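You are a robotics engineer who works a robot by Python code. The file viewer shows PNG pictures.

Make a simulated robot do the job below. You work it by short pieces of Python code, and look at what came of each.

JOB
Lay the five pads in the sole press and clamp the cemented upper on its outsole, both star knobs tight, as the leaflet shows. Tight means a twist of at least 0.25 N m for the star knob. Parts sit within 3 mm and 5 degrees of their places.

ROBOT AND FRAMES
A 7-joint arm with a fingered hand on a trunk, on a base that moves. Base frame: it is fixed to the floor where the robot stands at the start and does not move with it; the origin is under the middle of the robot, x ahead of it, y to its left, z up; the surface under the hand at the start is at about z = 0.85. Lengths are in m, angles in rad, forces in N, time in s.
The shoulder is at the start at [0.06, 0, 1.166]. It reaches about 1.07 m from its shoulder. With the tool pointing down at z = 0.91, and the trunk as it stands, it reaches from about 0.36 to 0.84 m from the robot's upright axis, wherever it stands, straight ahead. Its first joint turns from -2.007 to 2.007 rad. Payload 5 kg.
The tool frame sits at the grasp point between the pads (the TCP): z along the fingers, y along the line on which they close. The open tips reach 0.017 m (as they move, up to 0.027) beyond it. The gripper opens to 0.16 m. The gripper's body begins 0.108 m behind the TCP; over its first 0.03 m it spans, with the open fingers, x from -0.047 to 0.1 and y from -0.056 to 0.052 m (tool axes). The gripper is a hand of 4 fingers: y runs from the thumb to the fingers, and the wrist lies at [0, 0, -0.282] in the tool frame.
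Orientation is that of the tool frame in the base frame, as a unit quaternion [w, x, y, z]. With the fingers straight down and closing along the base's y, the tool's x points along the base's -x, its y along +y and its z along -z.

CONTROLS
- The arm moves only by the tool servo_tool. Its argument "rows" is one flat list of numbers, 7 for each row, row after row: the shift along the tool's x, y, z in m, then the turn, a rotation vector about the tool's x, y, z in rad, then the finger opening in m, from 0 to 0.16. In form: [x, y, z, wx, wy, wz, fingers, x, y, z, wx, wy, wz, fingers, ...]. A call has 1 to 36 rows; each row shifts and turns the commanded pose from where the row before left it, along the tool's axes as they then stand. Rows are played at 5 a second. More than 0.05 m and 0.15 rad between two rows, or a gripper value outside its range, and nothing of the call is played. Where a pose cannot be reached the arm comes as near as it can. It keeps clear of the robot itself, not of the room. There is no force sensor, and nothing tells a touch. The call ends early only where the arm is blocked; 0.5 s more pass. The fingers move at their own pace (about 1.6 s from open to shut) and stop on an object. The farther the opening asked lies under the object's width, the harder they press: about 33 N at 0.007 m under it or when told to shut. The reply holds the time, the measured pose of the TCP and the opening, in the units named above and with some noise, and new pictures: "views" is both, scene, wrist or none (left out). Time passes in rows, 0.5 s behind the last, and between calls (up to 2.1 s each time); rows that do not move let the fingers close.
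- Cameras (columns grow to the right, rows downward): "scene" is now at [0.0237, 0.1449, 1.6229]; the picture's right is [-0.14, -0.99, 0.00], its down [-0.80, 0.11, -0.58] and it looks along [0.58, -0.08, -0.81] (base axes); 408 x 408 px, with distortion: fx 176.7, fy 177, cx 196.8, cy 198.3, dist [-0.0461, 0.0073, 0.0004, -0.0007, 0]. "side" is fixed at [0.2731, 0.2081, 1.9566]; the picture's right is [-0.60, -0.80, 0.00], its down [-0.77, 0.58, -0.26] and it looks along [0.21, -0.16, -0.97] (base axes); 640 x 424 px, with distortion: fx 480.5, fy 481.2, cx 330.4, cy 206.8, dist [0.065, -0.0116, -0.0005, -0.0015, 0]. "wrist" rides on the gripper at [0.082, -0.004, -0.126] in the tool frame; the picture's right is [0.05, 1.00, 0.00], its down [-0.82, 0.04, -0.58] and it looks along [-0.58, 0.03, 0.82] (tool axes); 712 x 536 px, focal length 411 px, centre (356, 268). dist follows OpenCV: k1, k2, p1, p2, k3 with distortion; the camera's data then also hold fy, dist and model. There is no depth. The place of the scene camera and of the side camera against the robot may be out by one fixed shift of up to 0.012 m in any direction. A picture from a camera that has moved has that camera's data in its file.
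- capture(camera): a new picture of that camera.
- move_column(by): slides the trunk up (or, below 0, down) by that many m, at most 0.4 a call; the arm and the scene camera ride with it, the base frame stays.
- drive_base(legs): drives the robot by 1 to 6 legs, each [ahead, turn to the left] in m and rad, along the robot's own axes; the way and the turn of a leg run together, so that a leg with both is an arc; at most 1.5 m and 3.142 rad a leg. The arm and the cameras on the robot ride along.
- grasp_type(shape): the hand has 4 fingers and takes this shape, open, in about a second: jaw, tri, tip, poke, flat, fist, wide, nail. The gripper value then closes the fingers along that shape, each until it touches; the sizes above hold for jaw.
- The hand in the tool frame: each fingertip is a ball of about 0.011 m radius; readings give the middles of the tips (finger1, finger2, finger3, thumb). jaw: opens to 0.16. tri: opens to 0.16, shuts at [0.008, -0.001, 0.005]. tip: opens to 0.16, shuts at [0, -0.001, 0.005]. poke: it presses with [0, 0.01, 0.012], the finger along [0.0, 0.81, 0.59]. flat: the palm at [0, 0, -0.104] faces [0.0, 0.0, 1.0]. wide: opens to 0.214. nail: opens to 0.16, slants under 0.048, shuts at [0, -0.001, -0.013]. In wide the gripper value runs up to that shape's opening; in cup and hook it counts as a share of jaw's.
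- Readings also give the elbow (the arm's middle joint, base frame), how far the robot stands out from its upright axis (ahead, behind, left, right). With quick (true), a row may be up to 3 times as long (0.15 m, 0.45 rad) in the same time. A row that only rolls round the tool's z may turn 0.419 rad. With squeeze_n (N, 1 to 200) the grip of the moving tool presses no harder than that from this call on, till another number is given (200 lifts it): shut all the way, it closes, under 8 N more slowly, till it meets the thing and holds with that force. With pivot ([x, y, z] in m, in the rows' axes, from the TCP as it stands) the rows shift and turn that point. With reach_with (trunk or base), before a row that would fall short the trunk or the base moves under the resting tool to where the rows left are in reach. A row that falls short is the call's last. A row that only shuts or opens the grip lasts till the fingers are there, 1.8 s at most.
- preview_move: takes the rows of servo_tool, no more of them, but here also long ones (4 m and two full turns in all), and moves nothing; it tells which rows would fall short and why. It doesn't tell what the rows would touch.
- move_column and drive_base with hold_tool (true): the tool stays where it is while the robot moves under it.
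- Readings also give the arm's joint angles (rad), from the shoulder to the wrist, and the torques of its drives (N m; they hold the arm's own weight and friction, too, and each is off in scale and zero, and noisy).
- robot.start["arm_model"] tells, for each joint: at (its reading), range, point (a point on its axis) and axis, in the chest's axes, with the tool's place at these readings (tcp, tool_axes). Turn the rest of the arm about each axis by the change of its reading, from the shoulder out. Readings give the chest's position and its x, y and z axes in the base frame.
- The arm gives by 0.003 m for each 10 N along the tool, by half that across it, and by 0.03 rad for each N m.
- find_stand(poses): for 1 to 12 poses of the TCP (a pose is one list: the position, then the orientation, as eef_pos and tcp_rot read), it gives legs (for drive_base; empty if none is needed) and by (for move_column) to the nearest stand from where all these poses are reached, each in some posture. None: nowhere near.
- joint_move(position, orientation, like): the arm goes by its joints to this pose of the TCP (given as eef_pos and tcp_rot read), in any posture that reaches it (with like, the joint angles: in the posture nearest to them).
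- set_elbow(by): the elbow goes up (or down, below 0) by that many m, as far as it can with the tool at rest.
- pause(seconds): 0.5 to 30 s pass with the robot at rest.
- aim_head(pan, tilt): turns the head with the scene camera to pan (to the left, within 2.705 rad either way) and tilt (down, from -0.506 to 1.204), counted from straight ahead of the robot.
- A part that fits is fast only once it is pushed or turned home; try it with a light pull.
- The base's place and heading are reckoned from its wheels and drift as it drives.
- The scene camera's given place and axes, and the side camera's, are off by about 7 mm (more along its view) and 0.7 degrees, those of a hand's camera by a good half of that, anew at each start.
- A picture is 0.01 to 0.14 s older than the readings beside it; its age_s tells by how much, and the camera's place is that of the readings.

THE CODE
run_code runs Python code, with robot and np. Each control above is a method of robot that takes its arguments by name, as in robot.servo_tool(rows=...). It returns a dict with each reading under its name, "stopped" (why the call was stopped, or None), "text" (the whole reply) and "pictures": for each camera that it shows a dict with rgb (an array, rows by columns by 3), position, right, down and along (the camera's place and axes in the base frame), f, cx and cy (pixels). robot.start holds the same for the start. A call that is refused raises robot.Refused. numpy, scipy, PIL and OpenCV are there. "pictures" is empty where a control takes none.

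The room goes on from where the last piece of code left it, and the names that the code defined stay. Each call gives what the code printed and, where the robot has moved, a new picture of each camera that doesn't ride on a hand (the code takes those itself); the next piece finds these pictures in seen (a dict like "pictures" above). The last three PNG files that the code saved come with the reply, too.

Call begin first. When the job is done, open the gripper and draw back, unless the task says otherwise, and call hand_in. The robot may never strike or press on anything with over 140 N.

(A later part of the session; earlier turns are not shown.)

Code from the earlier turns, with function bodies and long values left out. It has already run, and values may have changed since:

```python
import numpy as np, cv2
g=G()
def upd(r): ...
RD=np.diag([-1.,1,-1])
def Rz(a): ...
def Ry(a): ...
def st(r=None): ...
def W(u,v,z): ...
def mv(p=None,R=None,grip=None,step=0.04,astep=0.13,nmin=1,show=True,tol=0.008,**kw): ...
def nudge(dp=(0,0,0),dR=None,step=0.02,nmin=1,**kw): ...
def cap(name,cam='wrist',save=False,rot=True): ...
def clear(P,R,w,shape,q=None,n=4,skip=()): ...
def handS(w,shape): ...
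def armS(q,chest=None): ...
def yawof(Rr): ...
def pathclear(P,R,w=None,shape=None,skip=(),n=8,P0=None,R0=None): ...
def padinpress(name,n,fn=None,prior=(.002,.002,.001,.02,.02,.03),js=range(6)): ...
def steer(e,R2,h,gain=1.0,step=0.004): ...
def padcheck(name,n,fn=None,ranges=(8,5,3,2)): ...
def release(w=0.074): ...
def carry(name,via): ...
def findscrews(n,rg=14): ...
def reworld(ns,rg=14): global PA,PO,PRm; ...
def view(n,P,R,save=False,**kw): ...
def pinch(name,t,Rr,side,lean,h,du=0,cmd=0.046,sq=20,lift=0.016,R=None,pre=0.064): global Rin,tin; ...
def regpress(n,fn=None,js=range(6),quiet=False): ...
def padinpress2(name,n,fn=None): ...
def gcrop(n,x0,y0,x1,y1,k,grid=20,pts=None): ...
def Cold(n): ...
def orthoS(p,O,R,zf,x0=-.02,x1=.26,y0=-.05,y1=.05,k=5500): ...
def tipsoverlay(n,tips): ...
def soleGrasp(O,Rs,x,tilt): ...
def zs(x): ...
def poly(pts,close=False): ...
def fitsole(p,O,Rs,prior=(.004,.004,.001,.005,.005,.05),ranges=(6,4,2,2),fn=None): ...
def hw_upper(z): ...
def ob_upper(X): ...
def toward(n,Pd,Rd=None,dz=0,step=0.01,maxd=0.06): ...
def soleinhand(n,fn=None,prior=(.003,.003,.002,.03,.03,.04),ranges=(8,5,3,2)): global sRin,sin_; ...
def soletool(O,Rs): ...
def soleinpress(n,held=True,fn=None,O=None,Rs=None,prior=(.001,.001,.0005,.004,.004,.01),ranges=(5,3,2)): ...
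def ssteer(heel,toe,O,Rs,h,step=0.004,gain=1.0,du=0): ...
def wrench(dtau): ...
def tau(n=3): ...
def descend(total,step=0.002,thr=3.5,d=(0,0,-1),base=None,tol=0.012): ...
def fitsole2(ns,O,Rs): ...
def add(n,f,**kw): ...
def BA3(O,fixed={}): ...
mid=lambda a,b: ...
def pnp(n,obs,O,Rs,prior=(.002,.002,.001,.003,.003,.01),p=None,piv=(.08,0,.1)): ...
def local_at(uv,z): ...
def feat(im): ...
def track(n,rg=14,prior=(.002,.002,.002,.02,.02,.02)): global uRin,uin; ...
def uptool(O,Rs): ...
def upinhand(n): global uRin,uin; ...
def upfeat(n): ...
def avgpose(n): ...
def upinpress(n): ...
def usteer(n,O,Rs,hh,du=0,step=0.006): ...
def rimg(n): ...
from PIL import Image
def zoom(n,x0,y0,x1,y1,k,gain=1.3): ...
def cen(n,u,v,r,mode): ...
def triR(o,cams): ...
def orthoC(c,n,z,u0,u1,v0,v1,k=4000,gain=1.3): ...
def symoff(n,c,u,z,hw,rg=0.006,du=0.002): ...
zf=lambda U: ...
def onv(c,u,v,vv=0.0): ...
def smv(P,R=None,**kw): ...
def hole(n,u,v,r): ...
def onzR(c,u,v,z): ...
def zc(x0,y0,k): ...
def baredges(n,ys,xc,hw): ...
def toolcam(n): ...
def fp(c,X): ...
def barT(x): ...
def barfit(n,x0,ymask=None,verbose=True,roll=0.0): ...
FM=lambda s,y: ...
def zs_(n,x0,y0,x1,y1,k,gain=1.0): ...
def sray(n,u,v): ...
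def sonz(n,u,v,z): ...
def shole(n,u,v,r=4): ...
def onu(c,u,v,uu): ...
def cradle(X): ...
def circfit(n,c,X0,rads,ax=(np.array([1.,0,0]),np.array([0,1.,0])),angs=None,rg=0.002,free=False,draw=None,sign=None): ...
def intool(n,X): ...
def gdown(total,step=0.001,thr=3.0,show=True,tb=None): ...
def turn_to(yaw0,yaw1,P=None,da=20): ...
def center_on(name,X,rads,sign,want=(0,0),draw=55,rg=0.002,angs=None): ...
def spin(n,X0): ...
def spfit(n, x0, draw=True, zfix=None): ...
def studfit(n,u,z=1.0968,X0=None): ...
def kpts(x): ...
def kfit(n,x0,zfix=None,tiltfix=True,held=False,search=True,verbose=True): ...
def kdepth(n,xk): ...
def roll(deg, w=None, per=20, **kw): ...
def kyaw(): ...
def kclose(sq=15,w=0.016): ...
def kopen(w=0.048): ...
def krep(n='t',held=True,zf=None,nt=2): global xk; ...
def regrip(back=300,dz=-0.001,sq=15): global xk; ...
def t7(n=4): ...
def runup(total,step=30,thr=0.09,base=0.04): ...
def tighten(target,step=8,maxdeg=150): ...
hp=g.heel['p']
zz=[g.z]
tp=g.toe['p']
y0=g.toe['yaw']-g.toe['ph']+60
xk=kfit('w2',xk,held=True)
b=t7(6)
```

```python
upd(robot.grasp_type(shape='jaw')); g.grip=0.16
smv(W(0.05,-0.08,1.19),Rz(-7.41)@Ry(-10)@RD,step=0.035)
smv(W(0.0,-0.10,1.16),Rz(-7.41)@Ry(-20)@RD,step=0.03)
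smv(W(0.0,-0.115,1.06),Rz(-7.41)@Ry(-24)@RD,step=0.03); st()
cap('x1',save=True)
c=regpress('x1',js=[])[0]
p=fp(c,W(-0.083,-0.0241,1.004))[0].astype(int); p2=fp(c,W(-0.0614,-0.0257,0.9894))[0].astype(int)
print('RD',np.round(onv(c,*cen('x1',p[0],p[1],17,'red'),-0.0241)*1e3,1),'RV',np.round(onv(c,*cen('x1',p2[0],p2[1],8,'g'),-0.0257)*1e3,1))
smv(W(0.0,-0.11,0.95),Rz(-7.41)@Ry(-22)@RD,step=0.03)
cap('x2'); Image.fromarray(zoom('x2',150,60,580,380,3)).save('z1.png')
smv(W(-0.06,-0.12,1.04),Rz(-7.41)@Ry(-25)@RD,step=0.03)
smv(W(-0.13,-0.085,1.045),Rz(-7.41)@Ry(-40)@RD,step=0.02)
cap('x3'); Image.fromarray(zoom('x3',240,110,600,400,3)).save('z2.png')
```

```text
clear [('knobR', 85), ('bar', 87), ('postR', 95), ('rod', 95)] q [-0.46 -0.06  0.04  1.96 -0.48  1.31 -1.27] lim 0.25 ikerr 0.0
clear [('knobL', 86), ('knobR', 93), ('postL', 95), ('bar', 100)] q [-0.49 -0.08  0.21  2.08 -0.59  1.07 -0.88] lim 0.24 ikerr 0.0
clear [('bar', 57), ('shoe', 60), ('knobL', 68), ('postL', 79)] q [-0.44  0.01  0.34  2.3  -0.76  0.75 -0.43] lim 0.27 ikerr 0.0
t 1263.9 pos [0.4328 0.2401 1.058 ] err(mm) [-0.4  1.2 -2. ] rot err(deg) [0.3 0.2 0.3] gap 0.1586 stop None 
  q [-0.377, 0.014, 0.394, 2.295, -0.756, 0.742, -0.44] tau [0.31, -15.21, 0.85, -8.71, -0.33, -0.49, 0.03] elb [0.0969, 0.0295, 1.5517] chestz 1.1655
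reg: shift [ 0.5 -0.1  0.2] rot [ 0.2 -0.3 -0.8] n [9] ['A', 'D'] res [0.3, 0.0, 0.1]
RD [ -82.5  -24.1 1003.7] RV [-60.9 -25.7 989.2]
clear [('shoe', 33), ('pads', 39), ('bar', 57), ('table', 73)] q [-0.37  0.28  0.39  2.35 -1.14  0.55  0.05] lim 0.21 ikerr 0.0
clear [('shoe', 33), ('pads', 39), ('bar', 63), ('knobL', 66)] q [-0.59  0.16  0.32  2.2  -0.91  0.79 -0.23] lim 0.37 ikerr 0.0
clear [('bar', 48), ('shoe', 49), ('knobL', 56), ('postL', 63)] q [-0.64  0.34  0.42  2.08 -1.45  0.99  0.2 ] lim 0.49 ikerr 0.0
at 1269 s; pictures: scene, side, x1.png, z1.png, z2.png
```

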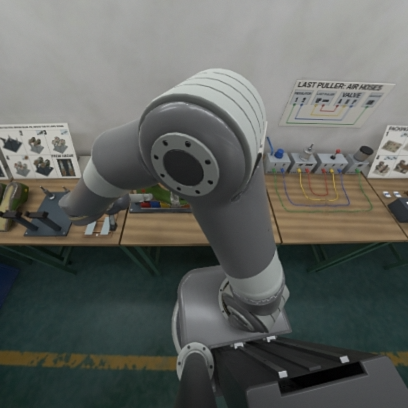

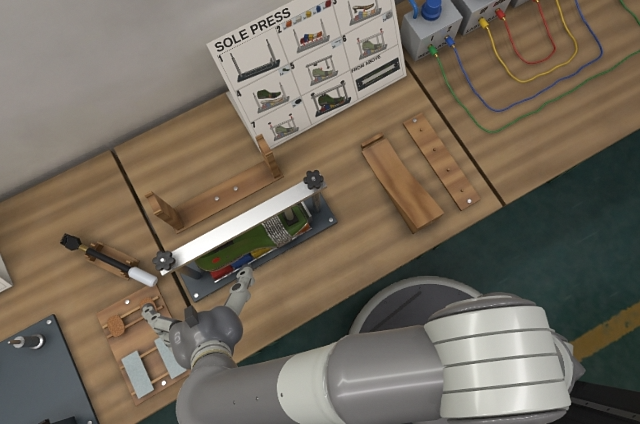

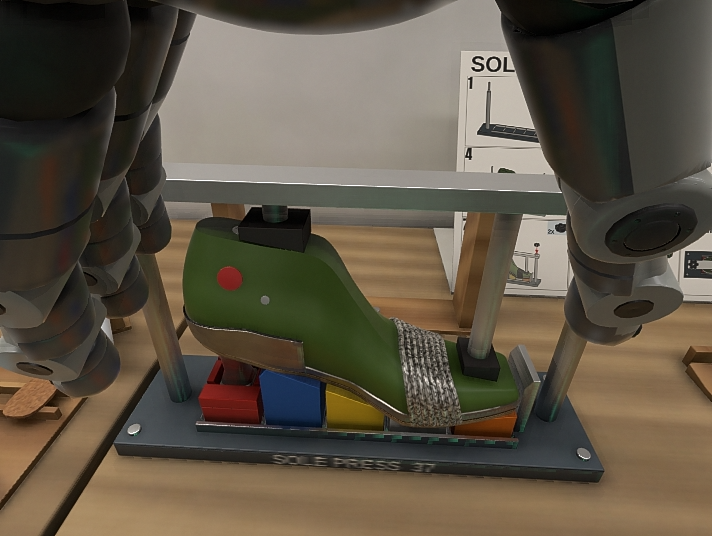

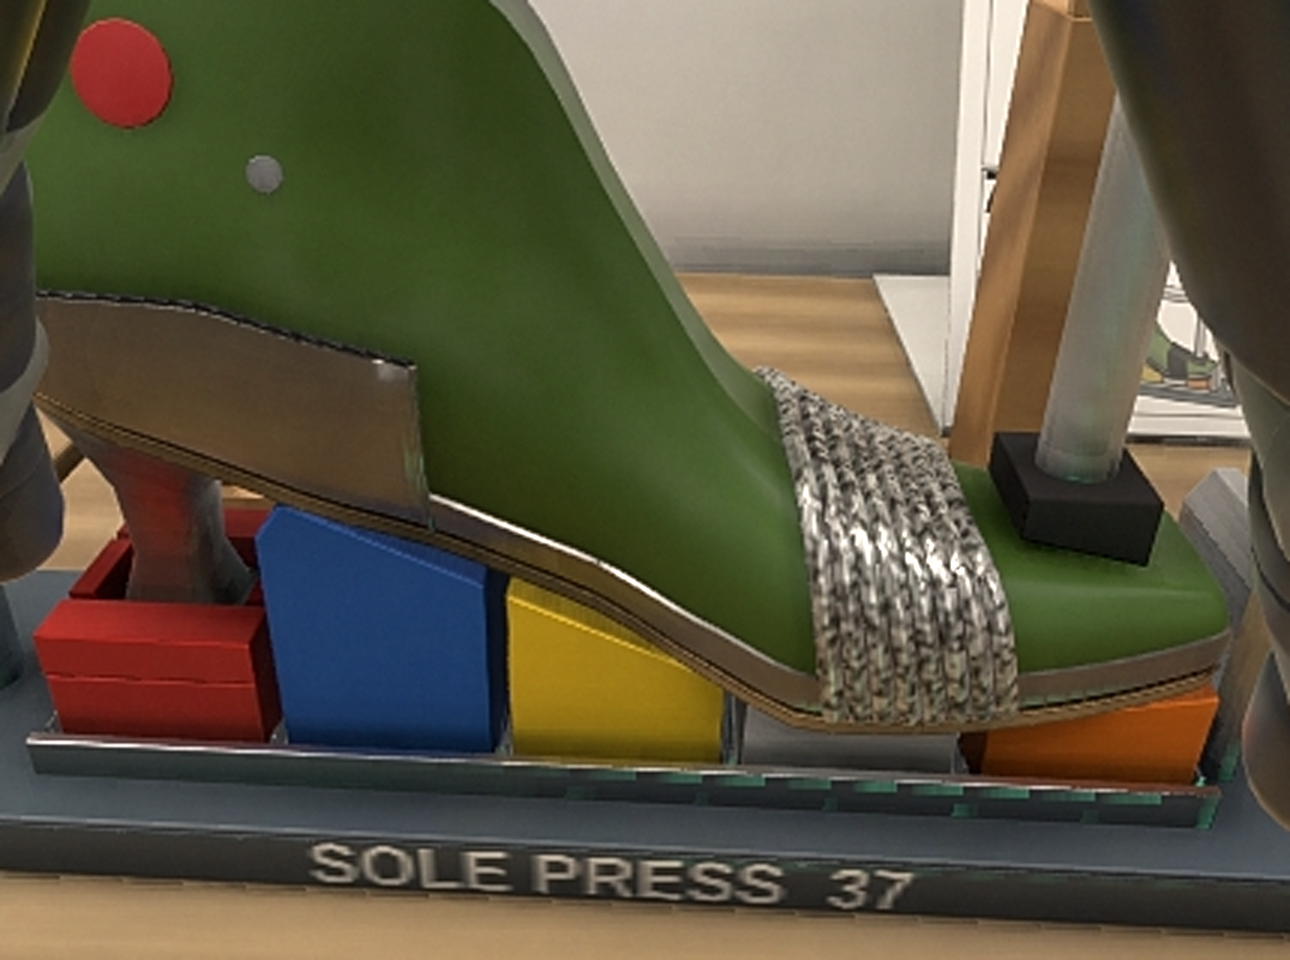

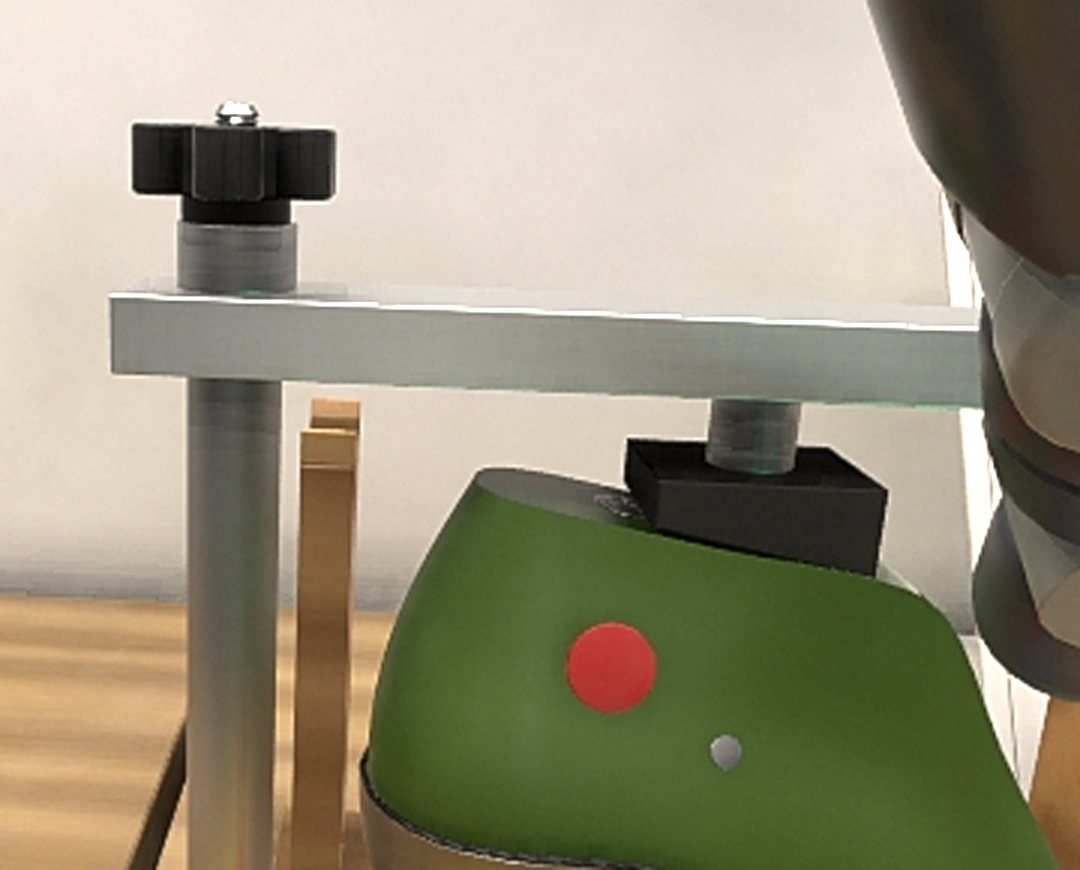

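```python
smv(W(-0.10,-0.13,1.15),Rz(-7.41)@Ry(-25)@RD,step=0.03)
smv(W(0.05,-0.10,1.22),Rz(-7.41)@Ry(-12)@RD,step=0.035)
cap('y1')
smv(W(0.17,-0.085,1.10),Rz(-7.41)@Ry(-20)@RD,step=0.03)
cap('y2',save=True)
Image.fromarray(np.hstack([zoom('y2',270,120,420,270,4),zoom('y2',400,190,600,340,4)])).save('z1.png')
smv(W(0.26,-0.10,1.25),Rz(-7.41)@RD,step=0.035); upd(robot.pause(seconds=2)); st()
Image.fromarray(rimg('y1')).save('z2.png')
```

```text
clear [('shoe', 49), ('bar', 54), ('knobL', 63), ('postL', 72)] q [-0.61  0.07  0.35  1.97 -0.81  1.12 -0.51] lim 0.39 ikerr 0.0
clear [('knobL', 92), ('postL', 102), ('bar', 114), ('knobR', 128)] q [-0.04 -0.16  0.44  1.96 -0.44  1.36 -1.32] lim 0.16 ikerr 0.0
clear [('bar', 43), ('rod', 49), ('knobR', 67), ('postR', 78)] q [-0.05 -0.24  0.18  2.4  -0.33  0.77 -1.31] lim 0.07 ikerr 0.0
clear [('bar', 43), ('rod', 49), ('knobR', 63), ('postR', 73)] q [ 0.09 -0.2   0.03  1.93 -0.51  1.7  -2.03] lim 0.11 ikerr 0.0
t 1277.0 pos [ 0.416  -0.0213  1.249 ] err(mm) [ 1.4 -0.5 -1. ] rot err(deg) [-0.1  0.   0.4] gap 0.1586 stop None 
  q [-0.178, -0.206, -0.202, 1.929, -0.559, 1.696, -1.976] tau [-0.15, -11.17, 1.84, -10.3, 0.08, -0.04, 0.01] elb [0.021, -0.0155, 1.5521] chestz 1.1655
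at 1277 s; pictures: scene, side, y2.png, z1.png, z2.png
```

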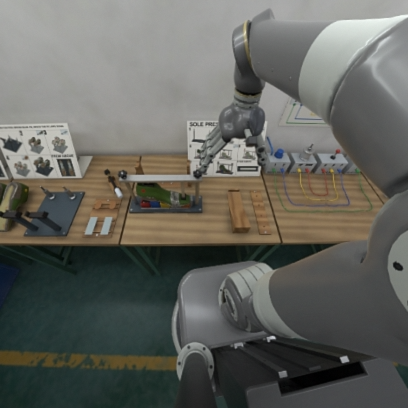

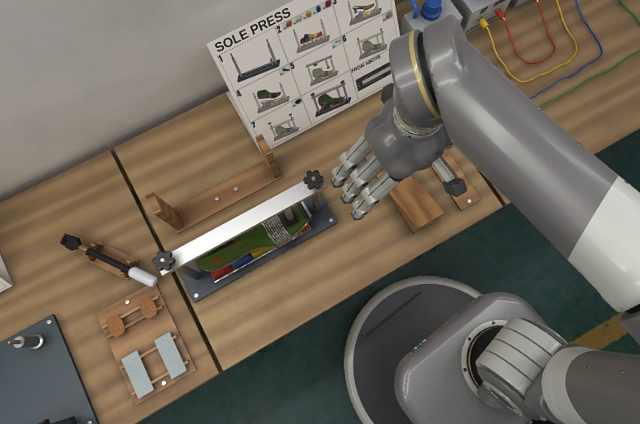

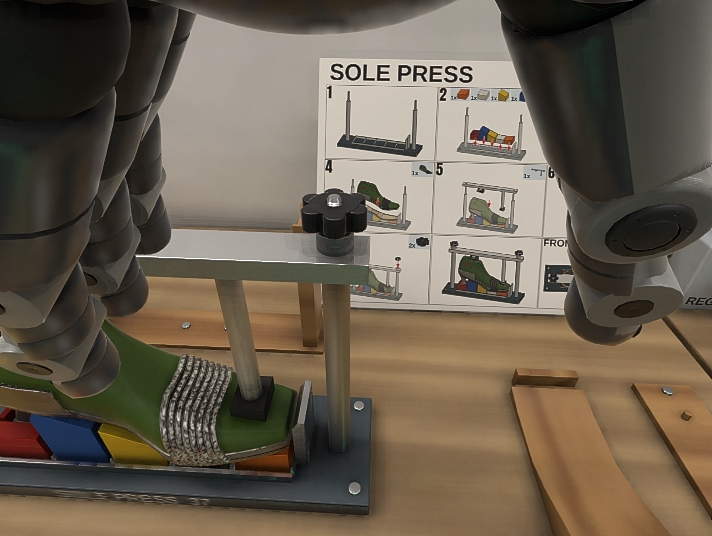

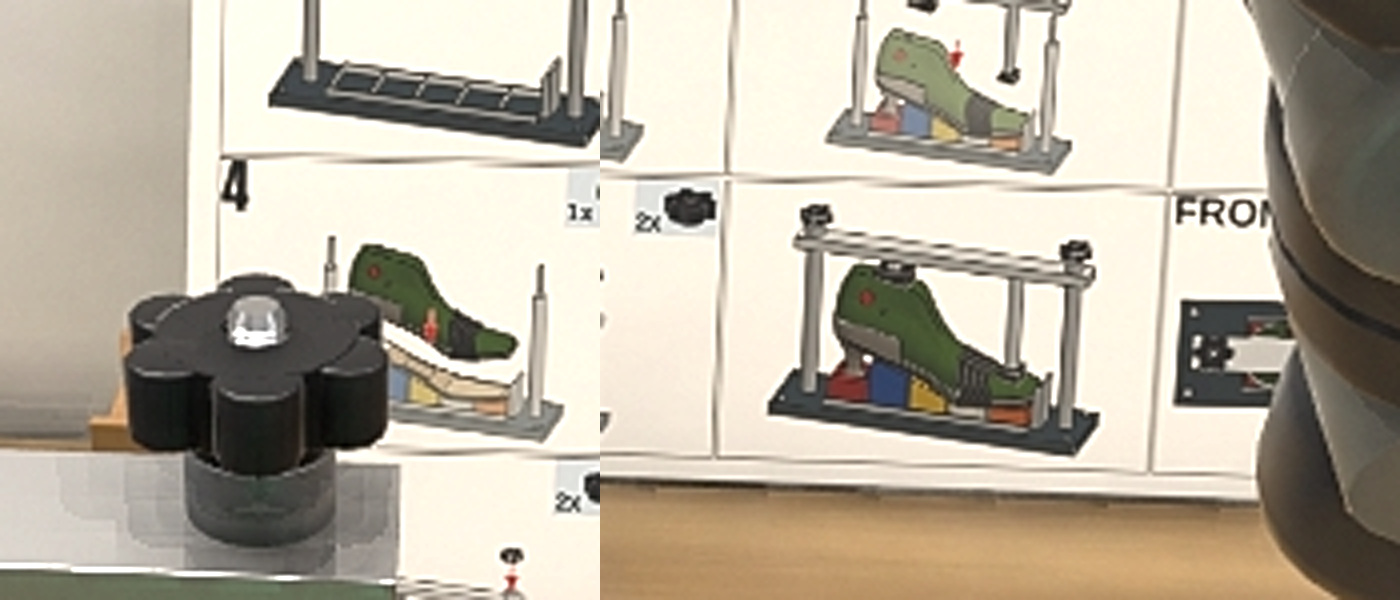

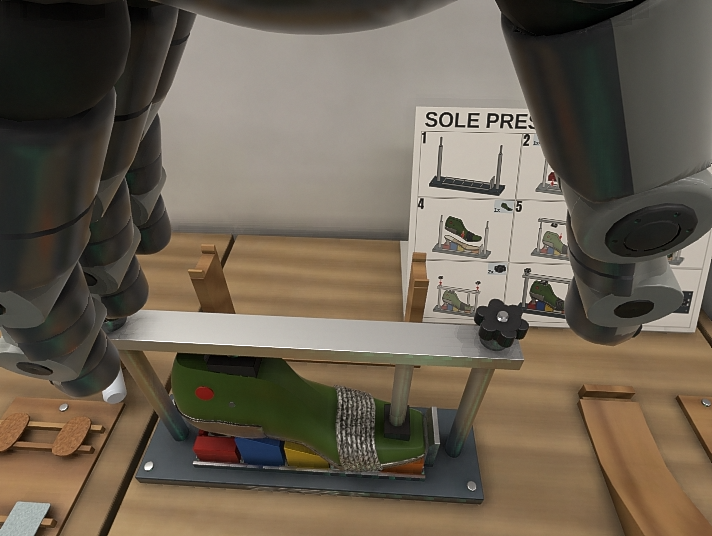

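Request:
hand_in()

```text
Handed in.
```

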